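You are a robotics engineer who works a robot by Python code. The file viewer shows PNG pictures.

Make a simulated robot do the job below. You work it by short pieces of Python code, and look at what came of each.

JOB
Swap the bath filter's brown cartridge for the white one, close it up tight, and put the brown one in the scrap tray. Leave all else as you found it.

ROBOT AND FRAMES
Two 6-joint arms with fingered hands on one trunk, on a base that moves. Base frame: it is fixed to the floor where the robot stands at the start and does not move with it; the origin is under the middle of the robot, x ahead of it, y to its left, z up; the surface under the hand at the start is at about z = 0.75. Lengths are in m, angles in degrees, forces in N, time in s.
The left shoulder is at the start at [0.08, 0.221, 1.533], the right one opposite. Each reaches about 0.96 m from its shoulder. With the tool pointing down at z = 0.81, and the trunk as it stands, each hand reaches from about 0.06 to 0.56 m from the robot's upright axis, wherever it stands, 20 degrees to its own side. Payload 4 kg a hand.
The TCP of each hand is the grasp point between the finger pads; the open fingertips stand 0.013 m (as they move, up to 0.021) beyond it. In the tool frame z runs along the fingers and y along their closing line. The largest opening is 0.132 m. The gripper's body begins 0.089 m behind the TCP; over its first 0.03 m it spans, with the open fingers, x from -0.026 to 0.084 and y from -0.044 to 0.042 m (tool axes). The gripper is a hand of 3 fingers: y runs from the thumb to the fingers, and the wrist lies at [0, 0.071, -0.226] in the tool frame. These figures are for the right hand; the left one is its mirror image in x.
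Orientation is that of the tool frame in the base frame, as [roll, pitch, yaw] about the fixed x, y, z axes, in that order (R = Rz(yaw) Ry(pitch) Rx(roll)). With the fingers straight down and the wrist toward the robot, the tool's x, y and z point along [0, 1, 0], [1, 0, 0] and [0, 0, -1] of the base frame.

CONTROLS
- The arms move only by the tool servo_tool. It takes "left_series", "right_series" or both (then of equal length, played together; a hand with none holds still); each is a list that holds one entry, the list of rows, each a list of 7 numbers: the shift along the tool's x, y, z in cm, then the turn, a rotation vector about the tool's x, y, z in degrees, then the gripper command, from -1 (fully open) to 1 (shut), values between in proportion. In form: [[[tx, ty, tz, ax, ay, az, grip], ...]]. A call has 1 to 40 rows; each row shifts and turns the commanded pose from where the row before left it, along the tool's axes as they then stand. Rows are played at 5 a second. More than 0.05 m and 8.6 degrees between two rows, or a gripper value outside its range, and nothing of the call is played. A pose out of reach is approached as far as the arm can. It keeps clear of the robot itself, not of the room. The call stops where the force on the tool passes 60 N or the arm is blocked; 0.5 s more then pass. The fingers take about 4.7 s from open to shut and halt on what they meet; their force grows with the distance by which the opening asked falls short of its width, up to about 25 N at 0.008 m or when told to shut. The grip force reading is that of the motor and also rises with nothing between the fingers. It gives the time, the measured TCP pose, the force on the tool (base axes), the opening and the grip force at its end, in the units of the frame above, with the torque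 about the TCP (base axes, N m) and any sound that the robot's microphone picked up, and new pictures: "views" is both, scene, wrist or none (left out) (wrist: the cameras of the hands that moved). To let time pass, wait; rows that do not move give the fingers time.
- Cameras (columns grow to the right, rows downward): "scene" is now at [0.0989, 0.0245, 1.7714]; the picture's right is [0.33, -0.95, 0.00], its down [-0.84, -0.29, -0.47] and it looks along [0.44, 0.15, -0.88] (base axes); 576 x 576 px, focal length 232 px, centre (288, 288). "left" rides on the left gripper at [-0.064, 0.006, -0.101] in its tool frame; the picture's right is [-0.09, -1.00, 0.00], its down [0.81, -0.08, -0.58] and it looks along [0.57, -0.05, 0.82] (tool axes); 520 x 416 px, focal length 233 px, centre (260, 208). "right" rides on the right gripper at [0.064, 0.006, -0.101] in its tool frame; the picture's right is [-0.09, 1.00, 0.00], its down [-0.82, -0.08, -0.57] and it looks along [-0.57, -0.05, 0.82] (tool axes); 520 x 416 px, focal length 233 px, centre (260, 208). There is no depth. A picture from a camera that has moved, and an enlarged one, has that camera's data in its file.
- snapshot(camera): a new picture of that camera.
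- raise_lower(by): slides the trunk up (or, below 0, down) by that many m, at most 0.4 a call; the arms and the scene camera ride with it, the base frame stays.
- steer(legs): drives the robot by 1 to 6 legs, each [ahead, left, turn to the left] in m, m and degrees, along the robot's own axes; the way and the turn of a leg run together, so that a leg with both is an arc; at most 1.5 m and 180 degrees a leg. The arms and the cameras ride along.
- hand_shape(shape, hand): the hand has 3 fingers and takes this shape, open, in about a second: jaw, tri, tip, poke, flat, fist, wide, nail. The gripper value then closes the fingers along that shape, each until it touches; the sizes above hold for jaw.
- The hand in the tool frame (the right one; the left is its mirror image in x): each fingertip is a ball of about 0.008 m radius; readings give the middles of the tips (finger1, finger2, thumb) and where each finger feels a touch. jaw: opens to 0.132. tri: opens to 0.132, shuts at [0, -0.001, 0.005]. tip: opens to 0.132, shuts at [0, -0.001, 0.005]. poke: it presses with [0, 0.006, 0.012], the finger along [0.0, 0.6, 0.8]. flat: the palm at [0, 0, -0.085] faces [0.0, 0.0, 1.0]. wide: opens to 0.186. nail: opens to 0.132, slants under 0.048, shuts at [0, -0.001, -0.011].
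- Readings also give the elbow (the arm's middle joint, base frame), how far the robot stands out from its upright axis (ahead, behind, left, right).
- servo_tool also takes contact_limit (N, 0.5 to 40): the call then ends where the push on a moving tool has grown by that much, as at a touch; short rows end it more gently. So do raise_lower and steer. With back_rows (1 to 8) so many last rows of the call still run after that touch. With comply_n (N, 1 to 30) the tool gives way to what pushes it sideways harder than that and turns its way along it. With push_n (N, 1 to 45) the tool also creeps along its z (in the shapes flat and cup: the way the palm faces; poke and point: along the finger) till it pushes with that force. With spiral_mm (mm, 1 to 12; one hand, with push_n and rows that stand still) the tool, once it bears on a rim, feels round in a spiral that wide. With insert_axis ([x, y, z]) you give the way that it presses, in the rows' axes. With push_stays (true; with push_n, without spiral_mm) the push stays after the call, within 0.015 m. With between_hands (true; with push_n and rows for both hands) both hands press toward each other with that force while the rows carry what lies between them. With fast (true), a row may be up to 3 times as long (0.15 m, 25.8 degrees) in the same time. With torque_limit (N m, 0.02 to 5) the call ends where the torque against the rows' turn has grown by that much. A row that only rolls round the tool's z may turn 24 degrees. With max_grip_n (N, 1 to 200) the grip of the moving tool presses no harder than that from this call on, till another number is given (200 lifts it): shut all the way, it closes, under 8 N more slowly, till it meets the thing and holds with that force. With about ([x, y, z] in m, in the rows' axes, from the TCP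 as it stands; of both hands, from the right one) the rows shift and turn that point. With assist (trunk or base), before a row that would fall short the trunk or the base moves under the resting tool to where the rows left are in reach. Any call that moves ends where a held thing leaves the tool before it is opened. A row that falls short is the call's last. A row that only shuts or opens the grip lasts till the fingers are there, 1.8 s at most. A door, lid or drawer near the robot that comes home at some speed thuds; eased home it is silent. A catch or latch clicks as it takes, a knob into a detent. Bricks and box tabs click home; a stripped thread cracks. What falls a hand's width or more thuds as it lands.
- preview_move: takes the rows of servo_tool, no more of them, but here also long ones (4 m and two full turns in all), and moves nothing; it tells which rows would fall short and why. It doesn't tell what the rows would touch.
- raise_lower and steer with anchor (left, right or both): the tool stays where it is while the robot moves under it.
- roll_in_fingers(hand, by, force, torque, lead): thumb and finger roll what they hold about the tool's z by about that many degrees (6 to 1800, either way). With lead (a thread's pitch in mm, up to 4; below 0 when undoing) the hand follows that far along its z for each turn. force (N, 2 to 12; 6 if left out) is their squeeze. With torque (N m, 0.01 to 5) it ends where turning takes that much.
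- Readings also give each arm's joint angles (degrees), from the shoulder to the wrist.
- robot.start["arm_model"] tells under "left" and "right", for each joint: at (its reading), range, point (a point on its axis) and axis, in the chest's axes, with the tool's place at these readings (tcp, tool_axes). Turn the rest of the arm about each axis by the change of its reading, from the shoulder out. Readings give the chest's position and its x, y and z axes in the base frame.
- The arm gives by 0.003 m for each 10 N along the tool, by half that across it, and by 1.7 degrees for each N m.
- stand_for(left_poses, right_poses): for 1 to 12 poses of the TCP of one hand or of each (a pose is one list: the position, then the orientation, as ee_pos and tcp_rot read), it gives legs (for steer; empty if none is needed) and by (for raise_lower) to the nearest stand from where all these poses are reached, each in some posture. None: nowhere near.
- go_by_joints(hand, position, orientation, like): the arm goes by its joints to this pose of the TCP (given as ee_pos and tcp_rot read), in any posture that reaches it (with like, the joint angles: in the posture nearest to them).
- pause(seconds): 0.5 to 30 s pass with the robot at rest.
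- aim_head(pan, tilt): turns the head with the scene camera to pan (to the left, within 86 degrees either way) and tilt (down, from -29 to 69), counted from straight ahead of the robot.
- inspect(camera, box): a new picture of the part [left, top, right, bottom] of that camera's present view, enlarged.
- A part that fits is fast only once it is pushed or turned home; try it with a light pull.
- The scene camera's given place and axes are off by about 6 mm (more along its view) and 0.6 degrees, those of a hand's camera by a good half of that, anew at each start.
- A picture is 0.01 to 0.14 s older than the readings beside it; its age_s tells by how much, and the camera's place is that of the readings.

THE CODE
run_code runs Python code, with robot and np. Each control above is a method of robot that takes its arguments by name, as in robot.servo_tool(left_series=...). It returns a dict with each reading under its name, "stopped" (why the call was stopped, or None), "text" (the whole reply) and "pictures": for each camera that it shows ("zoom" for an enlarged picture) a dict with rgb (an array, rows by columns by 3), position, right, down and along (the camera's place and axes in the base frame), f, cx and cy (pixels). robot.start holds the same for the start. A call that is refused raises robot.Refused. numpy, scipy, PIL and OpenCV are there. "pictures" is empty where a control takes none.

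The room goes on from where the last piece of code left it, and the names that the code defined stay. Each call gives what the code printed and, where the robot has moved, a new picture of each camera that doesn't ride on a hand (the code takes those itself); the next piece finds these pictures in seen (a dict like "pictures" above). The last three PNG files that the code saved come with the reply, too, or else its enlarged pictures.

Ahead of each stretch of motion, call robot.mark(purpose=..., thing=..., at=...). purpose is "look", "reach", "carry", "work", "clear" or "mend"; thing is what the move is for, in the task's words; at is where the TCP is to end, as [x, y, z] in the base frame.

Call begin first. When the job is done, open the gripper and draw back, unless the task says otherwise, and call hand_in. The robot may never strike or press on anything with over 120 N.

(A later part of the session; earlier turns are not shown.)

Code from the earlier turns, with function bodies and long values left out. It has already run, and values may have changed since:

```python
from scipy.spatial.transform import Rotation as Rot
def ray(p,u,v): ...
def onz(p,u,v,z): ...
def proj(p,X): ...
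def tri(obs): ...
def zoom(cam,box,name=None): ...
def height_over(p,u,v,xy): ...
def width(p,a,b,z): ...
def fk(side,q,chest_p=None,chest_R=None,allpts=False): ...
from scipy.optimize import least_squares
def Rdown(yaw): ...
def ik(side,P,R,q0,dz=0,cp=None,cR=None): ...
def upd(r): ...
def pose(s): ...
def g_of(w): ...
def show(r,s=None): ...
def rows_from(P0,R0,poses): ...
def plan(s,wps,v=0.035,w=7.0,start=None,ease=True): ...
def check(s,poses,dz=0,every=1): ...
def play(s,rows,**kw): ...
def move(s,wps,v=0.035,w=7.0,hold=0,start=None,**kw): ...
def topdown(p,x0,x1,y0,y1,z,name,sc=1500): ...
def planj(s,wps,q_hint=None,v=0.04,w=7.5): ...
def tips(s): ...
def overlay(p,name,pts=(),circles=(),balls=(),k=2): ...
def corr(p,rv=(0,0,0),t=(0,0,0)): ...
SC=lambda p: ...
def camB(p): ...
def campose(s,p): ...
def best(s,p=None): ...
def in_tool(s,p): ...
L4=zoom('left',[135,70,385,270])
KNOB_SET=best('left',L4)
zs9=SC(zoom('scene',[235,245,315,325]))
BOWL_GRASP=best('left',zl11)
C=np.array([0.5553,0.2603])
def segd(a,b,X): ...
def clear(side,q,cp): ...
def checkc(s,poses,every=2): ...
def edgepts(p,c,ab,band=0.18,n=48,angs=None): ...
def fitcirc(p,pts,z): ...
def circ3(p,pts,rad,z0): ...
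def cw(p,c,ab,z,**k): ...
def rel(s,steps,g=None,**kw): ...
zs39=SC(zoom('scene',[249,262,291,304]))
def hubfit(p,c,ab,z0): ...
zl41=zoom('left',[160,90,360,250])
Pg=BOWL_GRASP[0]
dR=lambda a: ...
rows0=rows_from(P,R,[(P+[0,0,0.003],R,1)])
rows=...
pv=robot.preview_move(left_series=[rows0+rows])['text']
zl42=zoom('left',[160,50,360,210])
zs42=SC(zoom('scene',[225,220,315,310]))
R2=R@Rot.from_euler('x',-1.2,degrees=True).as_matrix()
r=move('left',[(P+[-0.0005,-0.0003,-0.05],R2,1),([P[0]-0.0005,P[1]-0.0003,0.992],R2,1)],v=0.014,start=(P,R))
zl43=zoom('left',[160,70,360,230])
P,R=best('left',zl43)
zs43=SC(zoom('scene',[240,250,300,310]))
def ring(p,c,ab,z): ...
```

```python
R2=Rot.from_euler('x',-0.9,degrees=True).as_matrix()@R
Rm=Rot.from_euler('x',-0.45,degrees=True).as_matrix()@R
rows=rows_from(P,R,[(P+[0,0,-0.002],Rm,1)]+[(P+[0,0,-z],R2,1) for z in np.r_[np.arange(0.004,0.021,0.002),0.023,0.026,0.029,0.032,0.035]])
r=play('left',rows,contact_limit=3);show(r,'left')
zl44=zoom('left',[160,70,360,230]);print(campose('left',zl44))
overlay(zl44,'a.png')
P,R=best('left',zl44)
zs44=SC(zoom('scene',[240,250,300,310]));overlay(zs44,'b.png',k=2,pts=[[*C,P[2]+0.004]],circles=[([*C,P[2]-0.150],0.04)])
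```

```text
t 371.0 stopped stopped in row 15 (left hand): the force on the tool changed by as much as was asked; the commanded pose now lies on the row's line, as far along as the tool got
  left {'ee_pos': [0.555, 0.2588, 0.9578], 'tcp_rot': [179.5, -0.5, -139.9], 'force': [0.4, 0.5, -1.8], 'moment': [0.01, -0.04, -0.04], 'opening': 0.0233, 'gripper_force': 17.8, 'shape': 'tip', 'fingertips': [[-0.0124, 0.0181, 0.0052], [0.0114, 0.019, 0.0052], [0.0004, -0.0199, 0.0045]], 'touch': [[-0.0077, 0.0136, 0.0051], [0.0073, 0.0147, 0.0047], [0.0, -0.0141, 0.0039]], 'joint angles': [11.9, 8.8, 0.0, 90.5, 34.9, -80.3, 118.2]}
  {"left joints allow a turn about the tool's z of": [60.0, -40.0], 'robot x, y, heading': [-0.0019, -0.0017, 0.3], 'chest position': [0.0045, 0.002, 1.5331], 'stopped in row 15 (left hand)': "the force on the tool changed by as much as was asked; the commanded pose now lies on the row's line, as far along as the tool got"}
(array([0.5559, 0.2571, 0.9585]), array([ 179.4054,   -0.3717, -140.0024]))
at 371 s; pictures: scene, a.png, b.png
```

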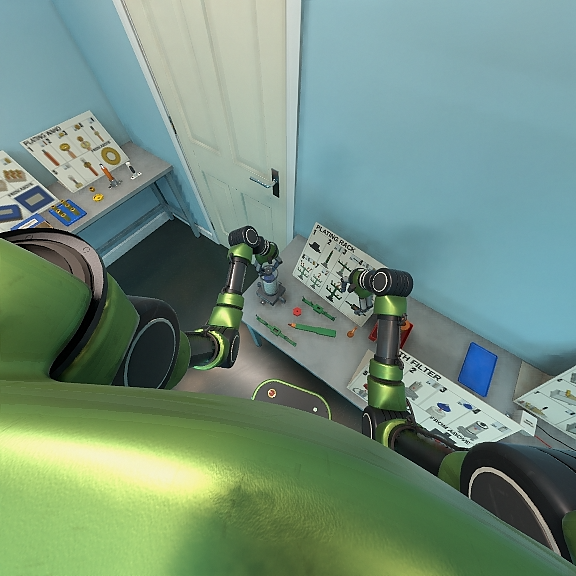

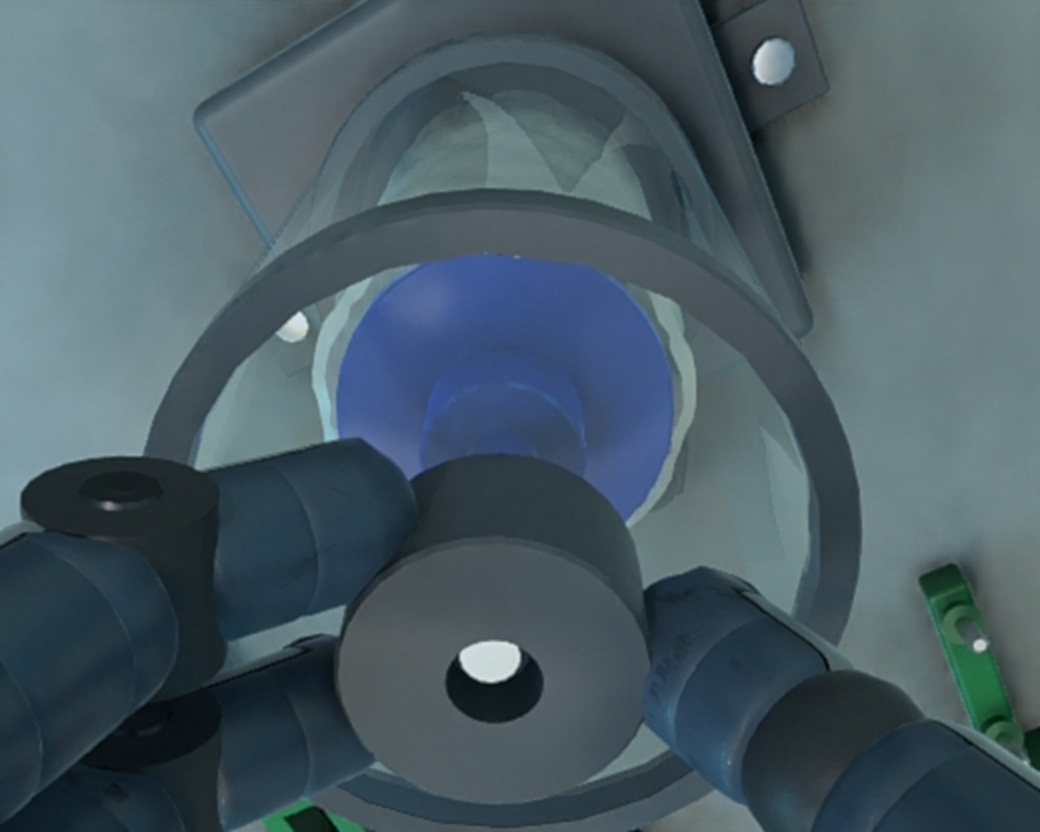

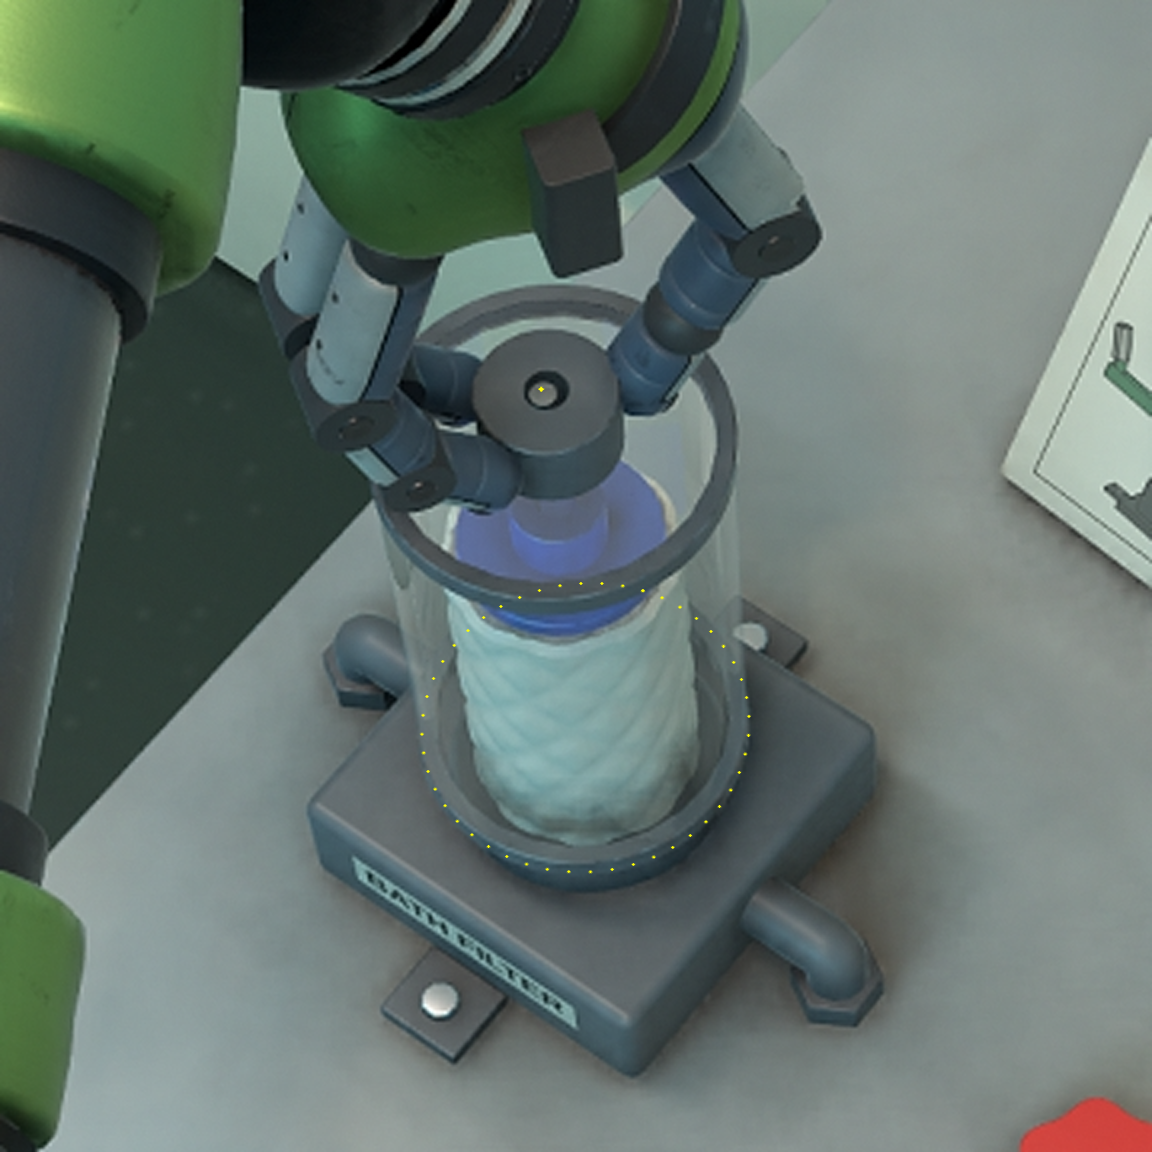

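```python
robot.mark(purpose='work',thing="bath filter's clear bowl",at=[0.5555,0.2585,0.937])
r=rel('left',[[0,0.0005,-0.002]]+[[0,0,-0.002]]*13,contact_limit=7)
zl45=zoom('left',[160,90,360,250]);print(campose('left',zl45))
overlay(zl45,'a.png')
P,R=best('left',zl45)
zs45=SC(zoom('scene',[235,245,315,325]));overlay(zs45,'b.png',k=2)
```

```text
t 374.3 stopped stopped in row 14 (left hand): the force on the tool changed by as much as was asked; the commanded pose now lies on the row's line, as far along as the tool got
  left {'ee_pos': [0.5548, 0.2581, 0.9368], 'tcp_rot': [179.5, -0.5, -139.9], 'force': [0.7, 0.3, 1.1], 'moment': [-0.04, 0.02, -0.02], 'opening': 0.0233, 'gripper_force': 18.2, 'shape': 'tip', 'fingertips': [[-0.0124, 0.0181, 0.0052], [0.0114, 0.019, 0.0052], [0.0004, -0.0199, 0.0045]], 'touch': [[-0.0078, 0.0142, 0.0046], [0.0081, 0.0155, 0.0048], [-0.0002, -0.0146, 0.0037]], 'joint angles': [11.9, 8.7, 0.0, 87.0, 35.3, -77.4, 116.0]}
  {"left joints allow a turn about the tool's z of": [70.0, -40.0], 'robot x, y, heading': [-0.0019, -0.0017, 0.3], 'chest position': [0.0041, 0.0019, 1.5331], 'stopped in row 14 (left hand)': "the force on the tool changed by as much as was asked; the commanded pose now lies on the row's line, as far along as the tool got"}
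(array([0.5545, 0.2567, 0.9372]), array([ 179.452 ,   -0.5123, -140.0137]))
at 374 s; pictures: scene, a.png, b.png
```

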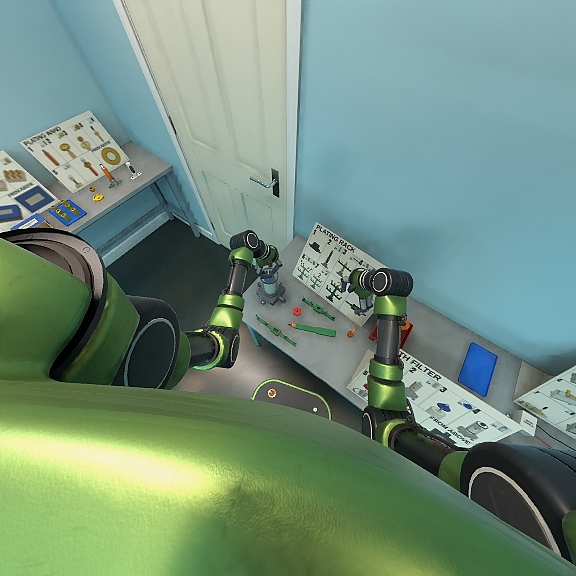

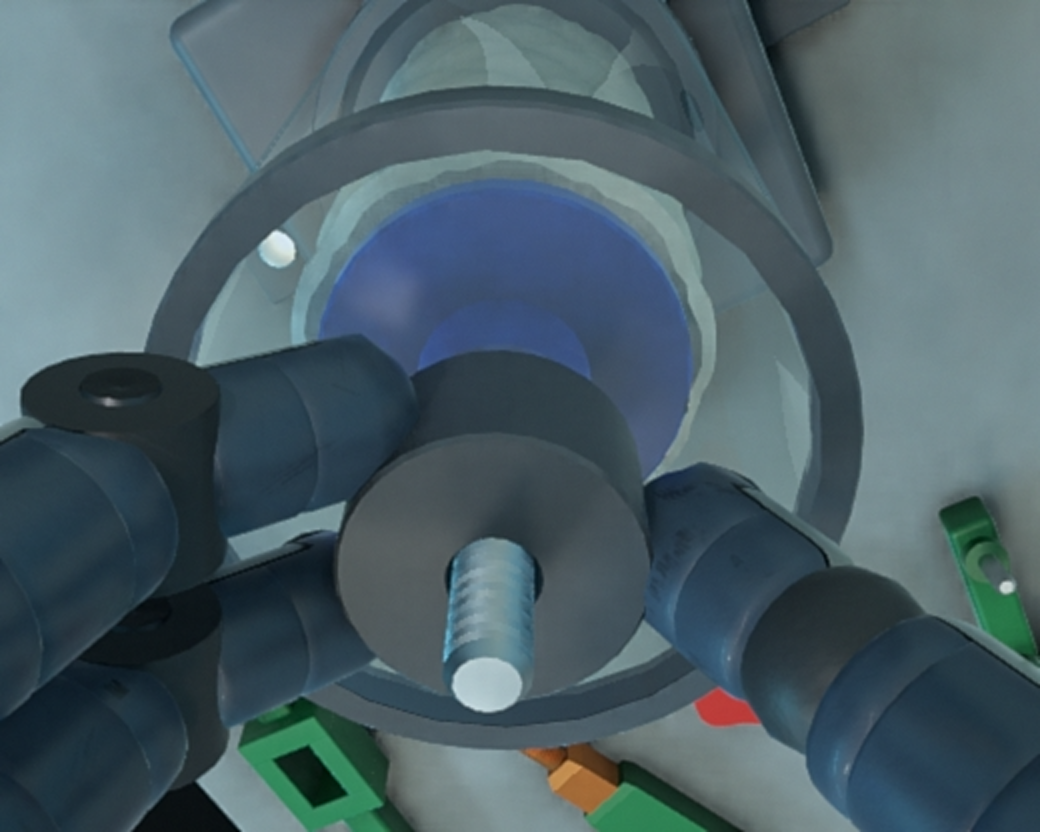

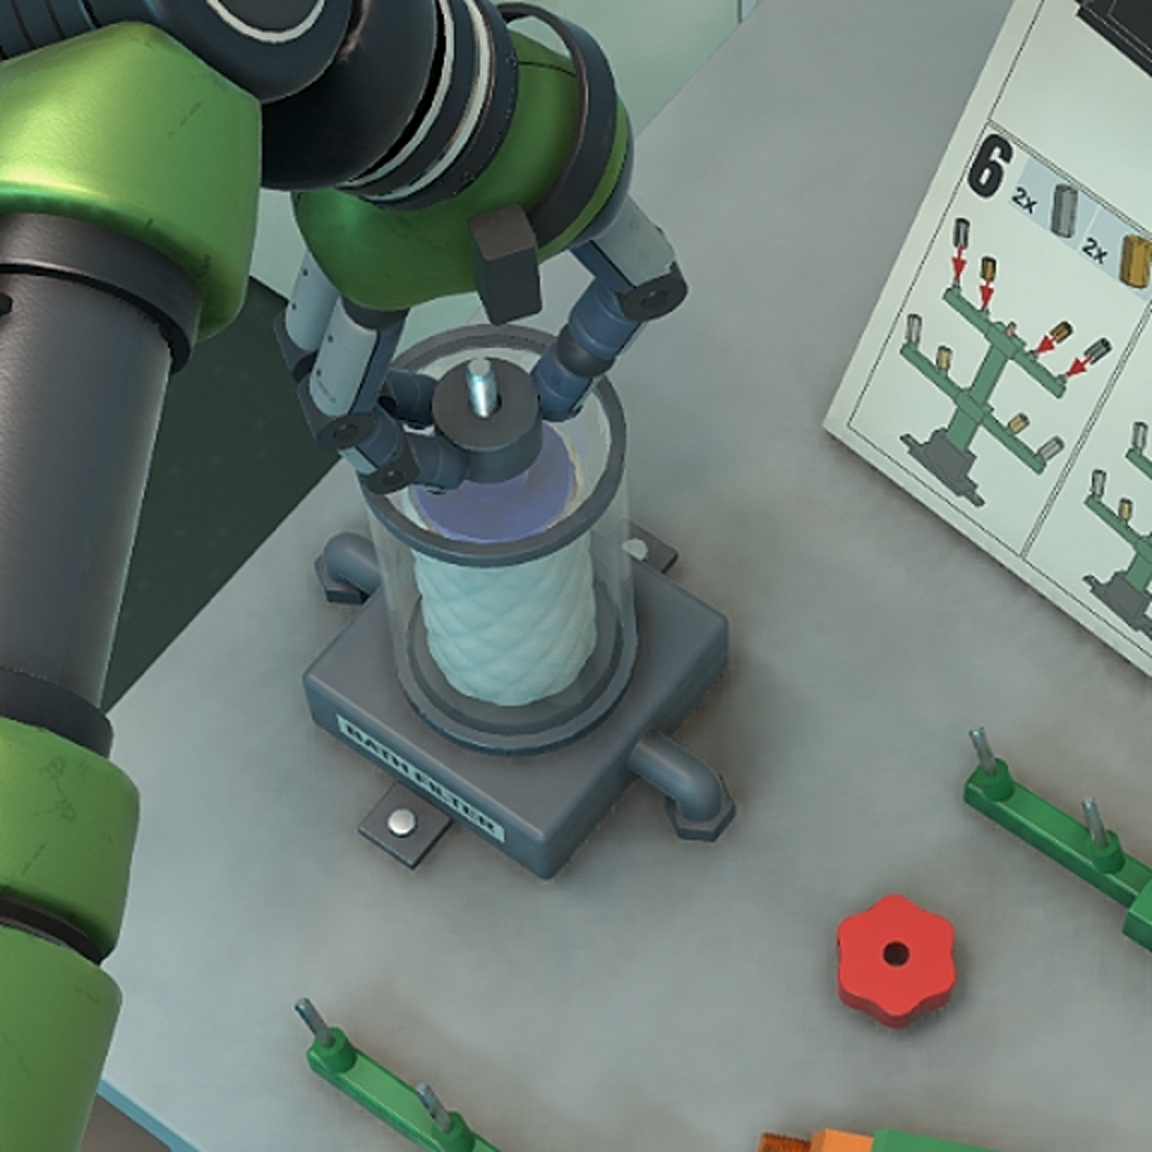

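```python
robot.mark(purpose='clear',thing="bath filter's clear bowl",at=[*C,0.99])
g=g_of(0.054)
r=play('left',[[0,0,-0.06,0,0,0,1],[0,0,0,0,0,0,g]]);show(r,'left')
P,R=best('left');Pk=KNOB_SET[0]
robot.mark(purpose='reach',thing="bath filter's red knob",at=list(Pk))
rows,poses=plan('left',[(P+[0,0,0.047],R,g),(P+[-0.008,-0.014,0.059],Rdown(217),g),([0.505,0.14,0.965],Rdown(200),g),([0.497,0.118,0.88],Rdown(190),g),([Pk[0],Pk[1],0.797],Rdown(188),g)],v=0.028,w=6,start=(P,R))
pv=robot.preview_move(left_series=[rows])['text'];print(pv);assert pv.startswith('every')
r=play('left',rows);show(r,'left')
zl46=zoom('left',[135,70,385,270]);print(campose('left',zl46))
overlay(zl46,'a.png')
```

```text
t 375.8 stopped None
  left {'ee_pos': [0.5542, 0.2573, 0.9375], 'tcp_rot': [179.5, -0.4, -139.9], 'force': [-0.7, -0.4, -0.3], 'moment': [-0.01, 0.0, 0.02], 'opening': 0.0532, 'gripper_force': 0.0, 'shape': 'tip', 'fingertips': [[-0.0117, 0.0345, 0.0051], [0.0122, 0.035, 0.0047], [0.0, -0.0362, 0.0044]], 'joint angles': [11.8, 8.6, 0.0, 87.2, 35.2, -77.4, 116.2]}
  {"left joints allow a turn about the tool's z of": [70.0, -40.0], 'robot x, y, heading': [-0.0019, -0.0017, 0.3], 'chest position': [0.004, 0.0019, 1.5331]}
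every row is in reach
left fingertips at the last pose, as now bent (base frame): [[0.505, 0.145, 0.792], [0.481, 0.141, 0.792], [0.503, 0.073, 0.793]]
t 379.3 stopped None
  left {'ee_pos': [0.4985, 0.1079, 0.8008], 'tcp_rot': [-180.0, -0.3, -171.9], 'force': [0.1, -1.1, 0.4], 'moment': [0.01, 0.02, -0.01], 'opening': 0.0538, 'gripper_force': 0.0, 'shape': 'tip', 'fingertips': [[-0.0117, 0.0345, 0.0051], [0.0122, 0.035, 0.0047], [0.0, -0.0362, 0.0044]], 'joint angles': [-6.0, 9.0, 0.0, 62.8, 42.5, -67.2, 88.7]}
  {"left joints allow a turn about the tool's z of": [290.0, -60.0], 'robot x, y, heading': [-0.0019, -0.0017, 0.3], 'chest position': [0.0039, -0.0001, 1.533]}
(array([0.4995, 0.1071, 0.7988]), array([ 179.983 ,   -0.1812, -171.8859]))
at 379 s; pictures: scene, a.png
```

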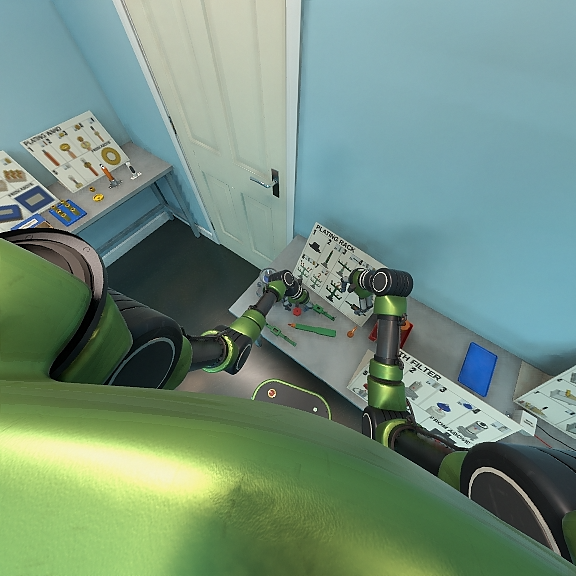

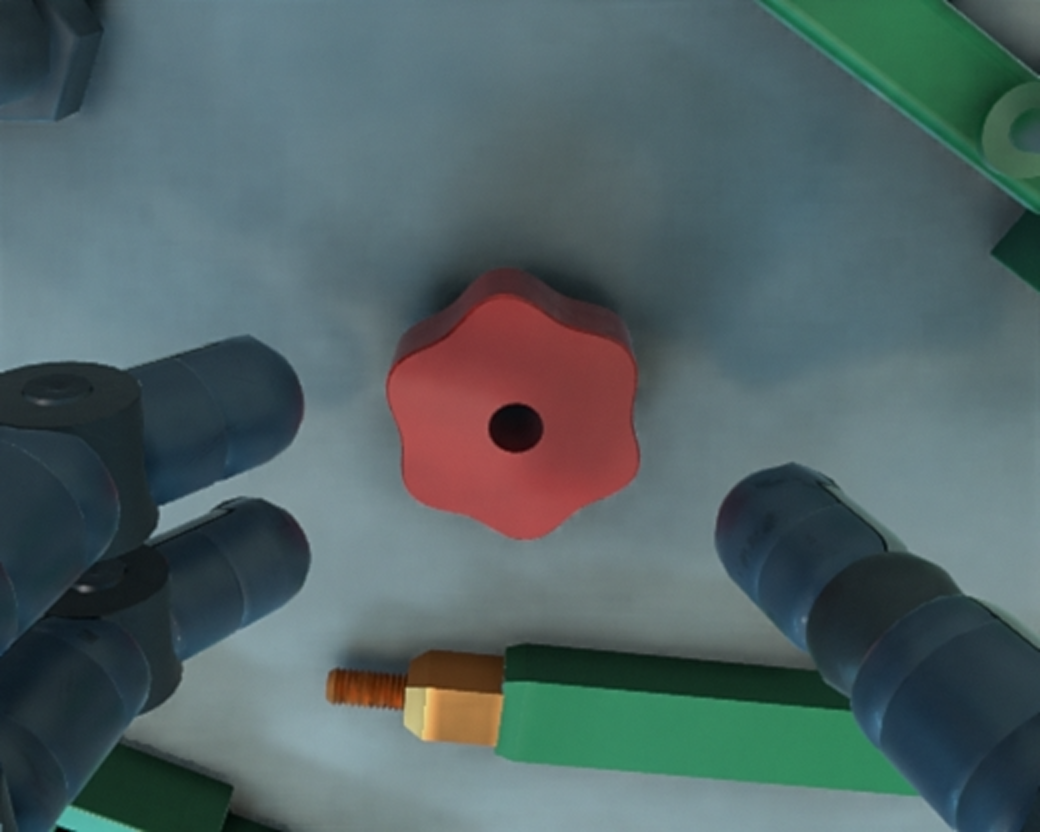

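```python
P,R=best('left',zl46);dz=P[2]-Pk[2]
h0=onz(in_tool('left',L4),510/2,532/2,-0.002);h1=onz(in_tool('left',zl46),516/2,428/2,-0.002+dz);d=h1-h0;print(d)
r=move('left',[(P+R@[d[0],d[1],d[2]*0.5],R,g),(P+R@d+[0,0,0.001],R,g_of(0.05))],v=0.012,start=(P,R))
zl47=zoom('left',[135,70,385,270]);print(campose('left',zl47));overlay(zl47,'a.png')
```

```text
[ 0.0023 -0.0008  0.0328]
t 380.8 stopped None
  left {'ee_pos': [0.4942, 0.107, 0.7672], 'tcp_rot': [179.9, -0.3, -171.9], 'force': [-0.6, -0.2, -0.4], 'moment': [0.01, 0.0, 0.0], 'opening': 0.0497, 'gripper_force': 0.1, 'shape': 'tip', 'fingertips': [[-0.0118, 0.0327, 0.0057], [0.0117, 0.0332, 0.0055], [-0.0007, -0.0348, 0.004]], 'joint angles': [-6.2, 11.5, 0.0, 53.3, 44.8, -62.1, 83.5]}
  {"left joints allow a turn about the tool's z of": [60.0, -60.0], 'robot x, y, heading': [-0.0019, -0.0017, 0.3], 'chest position': [0.0039, -0.0001, 1.533]}
(array([0.494 , 0.1062, 0.7676]), array([ 179.8863,   -0.3136, -171.8379]))
at 381 s; pictures: scene, a.png
```

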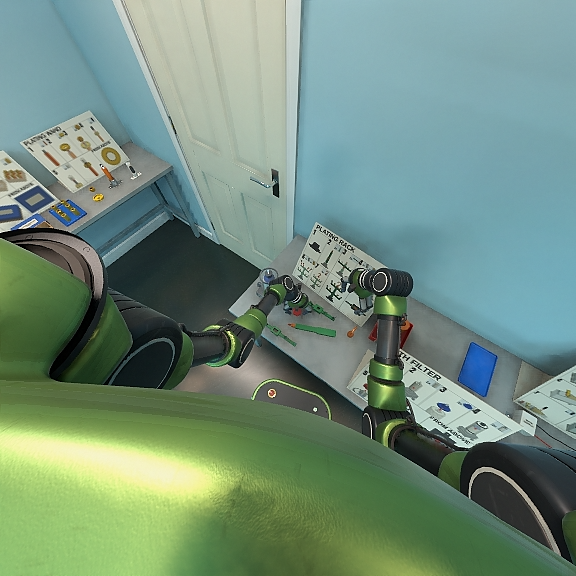

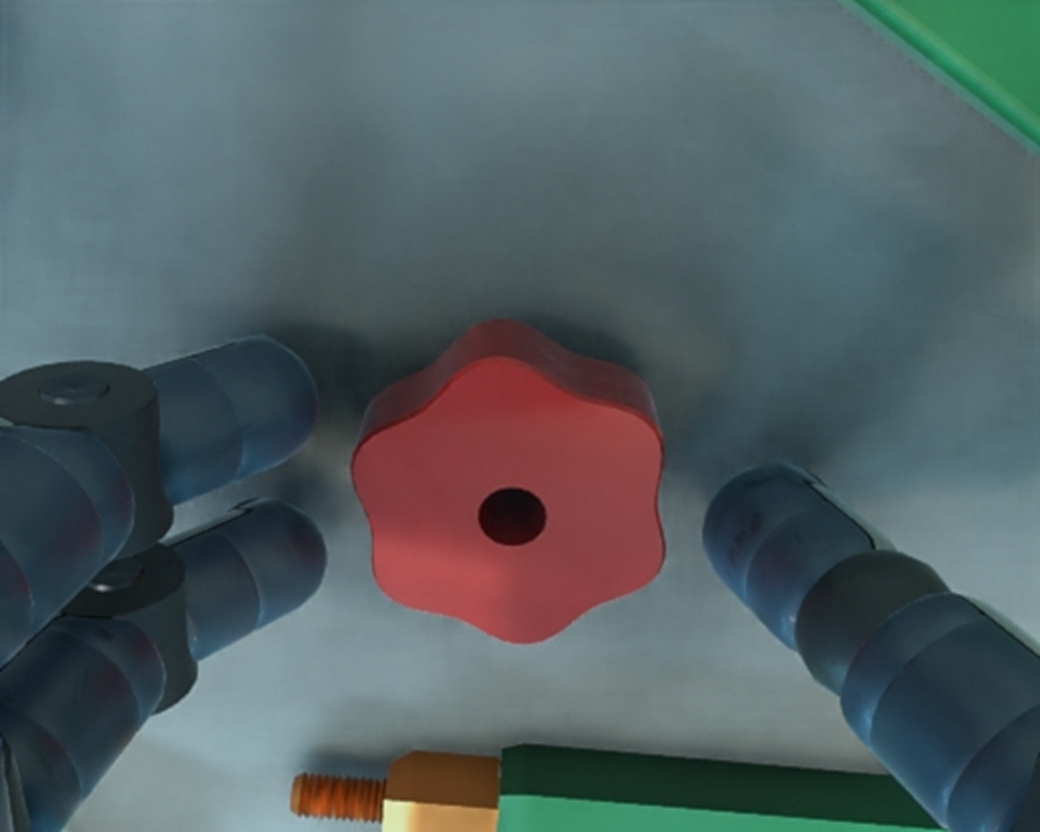

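```python
r=play('left',[[-0.19,0,0,0,0,0,g_of(0.046)]]+[[0,0,0,0,0,0,1]]*4,max_grip_n=12);show(r,'left')
zl48=zoom('left',[135,70,385,270]);overlay(zl48,'c.png')
assert r['left_gripper_force']>5 and len(r['left_touch'])==3
P,R=best('left',zl48)
PK=np.array([0.5548,0.2595,0.992])
robot.mark(purpose='carry',thing="bath filter's red knob",at=[PK[0],PK[1],0.965])
rows0=rows_from(P,R,[(P+[0,0,0.004],R,1)])
rows,poses=plan('left',[(P+[0,0.004,0.07],R,1),([0.50,0.135,0.94],Rdown(208),1),([0.525,0.20,1.005],Rdown(228),1),([PK[0]-0.003,PK[1]-0.006,1.004],Rdown(243),1),(PK,Rdown(245),1)],v=0.026,w=6,start=(P+[0,0,0.004],R))
pv=robot.preview_move(left_series=[rows0+rows])['text'];print(pv);assert pv.startswith('every')
r=play('left',rows0+rows+[[0,0,0,0,0,0,1]]);show(r,'left')
zl49=zoom('left',[135,70,385,270]);print(campose('left',zl49));overlay(zl49,'a.png')
P,R=best('left',zl49)
zs49=SC(zoom('scene',[240,250,300,310]));overlay(zs49,'b.png',k=2,pts=[[*C,P[2]+0.002]])
```

```text
t 382.6 stopped None
  left {'ee_pos': [0.4955, 0.107, 0.7665], 'tcp_rot': [-180.0, -0.2, -171.9], 'force': [-0.5, 0.1, -0.2], 'mean force': [0.18, 0.39, 0.18], 'moment': [-0.01, 0.01, -0.03], 'opening': 0.035, 'gripper_force': 12.2, 'shape': 'tip', 'fingertips': [[-0.0114, 0.0253, 0.0046], [0.0116, 0.0239, 0.0049], [0.0005, -0.0259, 0.0031]], 'touch': [[-0.0075, 0.02, 0.0055], [0.0095, 0.0191, 0.0045], [-0.0003, -0.0196, 0.0045]], 'joint angles': [-6.2, 12.0, 0.0, 52.5, 44.9, -61.9, 83.2]}
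  {"left joints allow a turn about the tool's z of": [60.0, -60.0], 'robot x, y, heading': [-0.0019, -0.0017, 0.3], 'chest position': [0.0039, -0.0001, 1.533]}
every row is in reach
left fingertips at the last pose, as now bent (base frame): [[0.537, 0.282, 0.986], [0.527, 0.26, 0.986], [0.578, 0.25, 0.988]]
t 386.7 stopped None
  left {'ee_pos': [0.5539, 0.2614, 0.9918], 'tcp_rot': [-179.9, -0.1, -115.2], 'force': [0.1, 0.3, -0.6], 'moment': [0.01, -0.01, -0.01], 'opening': 0.0349, 'gripper_force': 12.0, 'shape': 'tip', 'fingertips': [[-0.0114, 0.0253, 0.0046], [0.0116, 0.0239, 0.0049], [0.0005, -0.0259, 0.0031]], 'touch': [[-0.0073, 0.0201, 0.0049], [0.0089, 0.0183, 0.0049], [0.0004, -0.0194, 0.0038]], 'joint angles': [10.0, 5.4, 0.0, 100.0, 23.0, -72.3, 144.3]}
  {"left joints allow a turn about the tool's z of": [70.0, -20.0], 'robot x, y, heading': [-0.0019, -0.0017, 0.3], 'chest position': [0.0037, 0.0003, 1.533]}
(array([0.5539, 0.2615, 0.9901]), array([-179.9273,   -0.1134, -115.2625]))
at 387 s; pictures: scene, c.png, a.png, b.png
```

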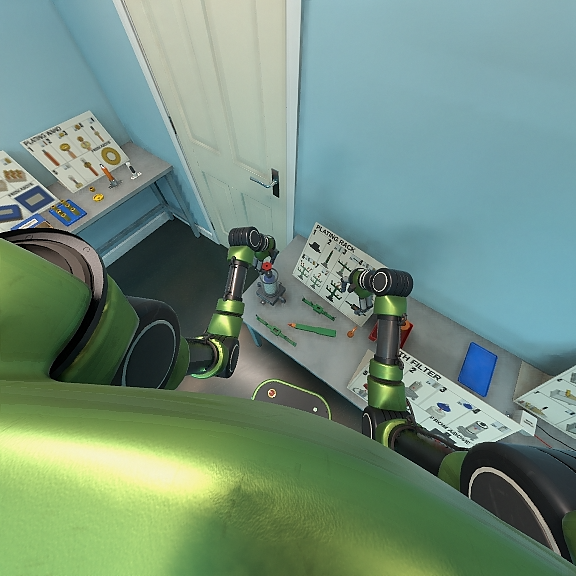

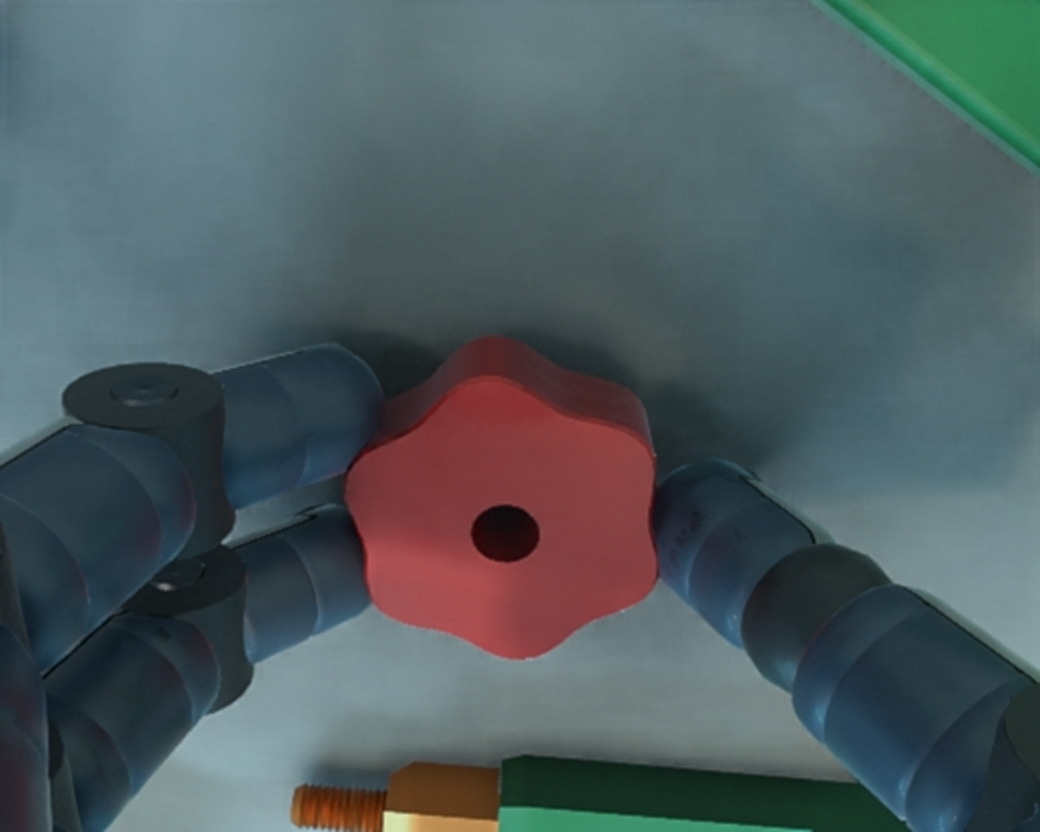

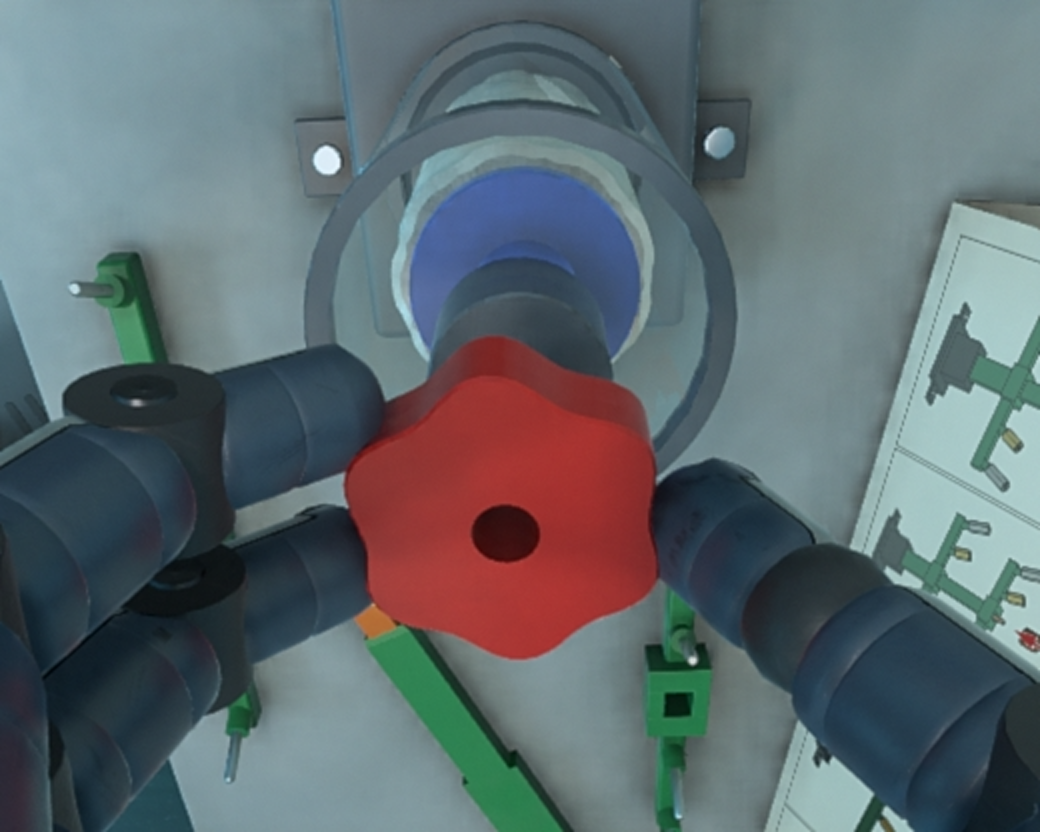

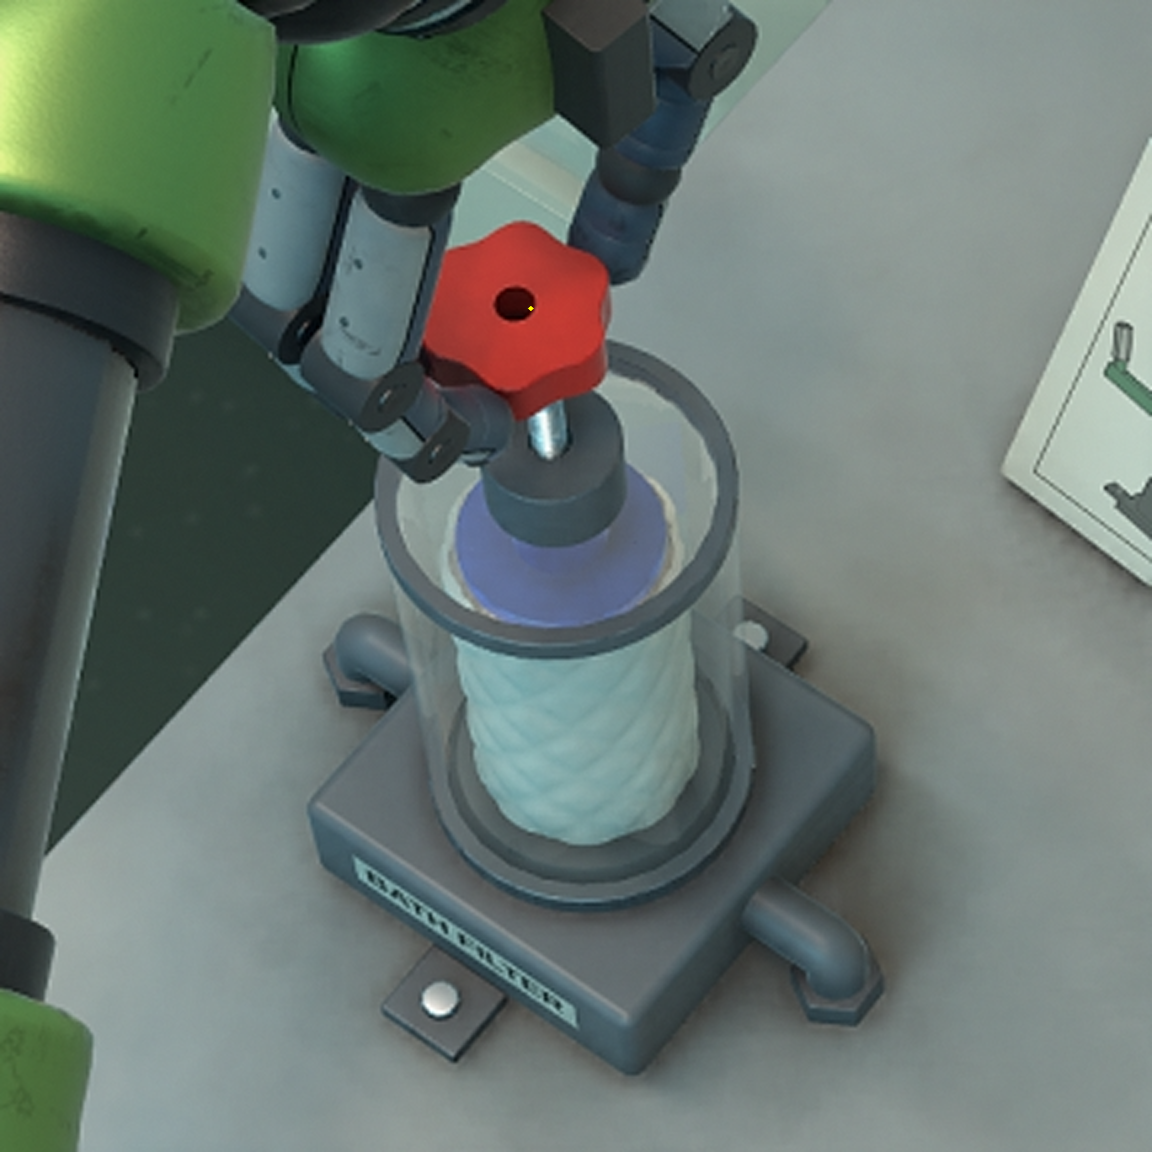

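```python
def knob_meas(zs,zl,guess,capc,capab):
    cl=cw(zl,capc,capab,0.899,band=0.07,angs=np.r_[-210:30:5])
    ks=cw(zs,guess,(21,18),0.99,band=0.4)[0];u=proj(zs,ks)*2;ks=cw(zs,u,(21,18),0.99)[0];u=proj(zs,ks)
    kl=cw(zl,(505.5,533),(34,28),0.99,band=0.25)[0];v=proj(zl,kl)
    z2_=dict(zl);z2_['position']=zl['position']+np.array([0.5556,0.2604,0.899])-cl[0]
    X,e=tri([(zs,*u),(z2_,*v)]);print('cap',cl,'knob',X,e,'off mm',(X[:2]-C)*1000);return X
X=knob_meas(zs49,zl49,(515,303),(526,280),(114,113))
d=C-X[:2]
r=rel('left',[[d[0]*0.45,d[1]*0.45,-0.003]]*2+[[0,0,-0.003],[0,0,0]])
zl50=zoom('left',[135,70,385,270]);print(campose('left',zl50));overlay(zl50,'a.png')
P,R=best('left',zl50)
zs50=SC(zoom('scene',[240,250,300,310]));overlay(zs50,'b.png',k=2,pts=[[*C,P[2]+0.003]])
```

```text
cap (array([0.5546, 0.2601, 0.899 ]), np.float64(0.02329538648043202), np.float64(0.1970860517711906)) knob [0.5542 0.2638 0.9941] [np.float64(0.00041477773757148107), np.float64(0.00041477773757145434)] off mm [-1.0636  3.4915]
t 387.6 stopped None
  left {'ee_pos': [0.555, 0.2587, 0.9826], 'tcp_rot': [180.0, 0.1, -115.3], 'force': [0.2, 0.4, -0.8], 'moment': [0.01, -0.02, 0.04], 'opening': 0.0349, 'gripper_force': 11.8, 'shape': 'tip', 'fingertips': [[-0.0114, 0.0253, 0.0046], [0.0116, 0.0239, 0.0049], [0.0005, -0.0259, 0.0031]], 'touch': [[-0.0082, 0.0195, 0.0047], [0.0085, 0.0188, 0.0049], [-0.0005, -0.0191, 0.0044]], 'joint angles': [9.4, 5.3, 0.0, 98.5, 22.9, -70.6, 144.1]}
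  {"left joints allow a turn about the tool's z of": [80.0, -20.0], 'robot x, y, heading': [-0.0019, -0.0017, 0.3], 'chest position': [0.0039, 0.0003, 1.533]}
(array([0.5552, 0.2589, 0.9807]), array([-179.9402,   -0.0097, -115.3474]))
at 388 s; pictures: scene, a.png, b.png
```

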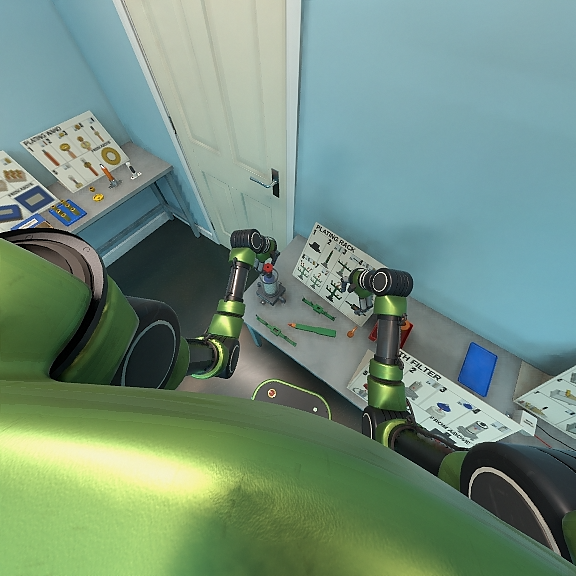

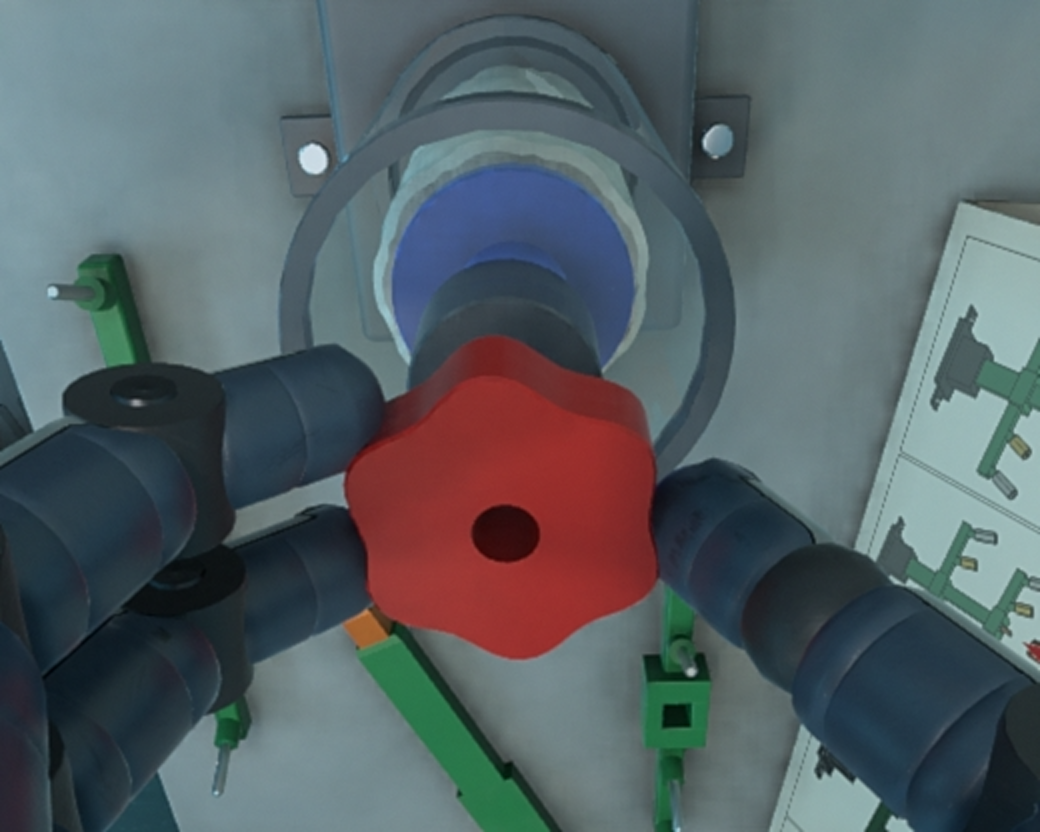

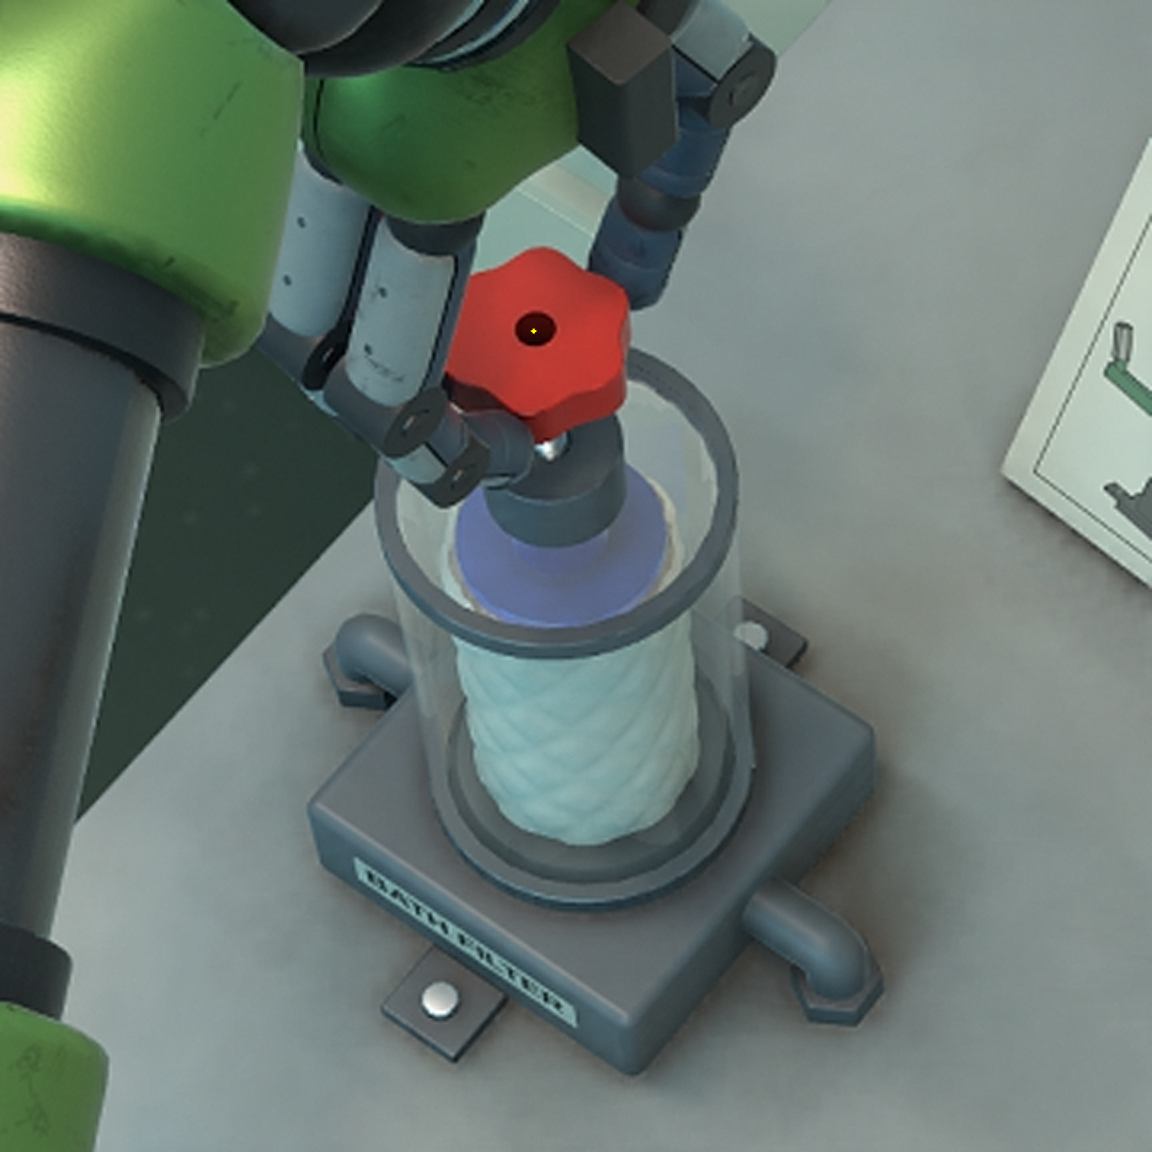

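```python
X=knob_meas(zs50,zl50,(535,328),(514,284),(121,118))
r=rel('left',[[0,0,-0.0015]]*17,contact_limit=3.5)
zl51=zoom('left',[135,70,385,270]);print(campose('left',zl51));overlay(zl51,'a.png')
P,R=best('left',zl51)
zs51=SC(zoom('scene',[240,250,300,310]));overlay(zs51,'b.png',k=2,pts=[[*C,P[2]+0.003]])
```

```text
cap (array([0.5545, 0.2609, 0.899 ]), np.float64(0.023320730661656082), np.float64(0.19351133413840135)) knob [0.5556 0.2604 0.9846] [np.float64(0.0003426977053187068), np.float64(0.00034269770531859947)] off mm [0.2847 0.1191]
t 389.9 stopped stopped in row 9 (left hand): the force on the tool changed by as much as was asked; the commanded pose now lies on the row's line, as far along as the tool got
  left {'ee_pos': [0.5563, 0.258, 0.9748], 'tcp_rot': [-180.0, 0.0, -115.1], 'force': [-0.7, 0.4, 1.0], 'moment': [0.01, 0.03, -0.02], 'opening': 0.035, 'gripper_force': 11.7, 'shape': 'tip', 'fingertips': [[-0.0114, 0.0253, 0.0046], [0.0116, 0.0239, 0.0049], [0.0005, -0.0259, 0.0031]], 'touch': [[-0.0073, 0.0193, 0.0045], [0.0087, 0.019, 0.0049], [0.0001, -0.0198, 0.0044]], 'joint angles': [9.3, 5.3, 0.0, 97.4, 22.9, -69.5, 143.8]}
  {"left joints allow a turn about the tool's z of": [80.0, -20.0], 'robot x, y, heading': [-0.0019, -0.0017, 0.3], 'chest position': [0.004, 0.0004, 1.533], 'stopped in row 9 (left hand)': "the force on the tool changed by as much as was asked; the commanded pose now lies on the row's line, as far along as the tool got"}
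(array([0.557 , 0.2573, 0.974 ]), array([-179.9037,   -0.055 , -115.2497]))
at 390 s; pictures: scene, a.png, b.png
```

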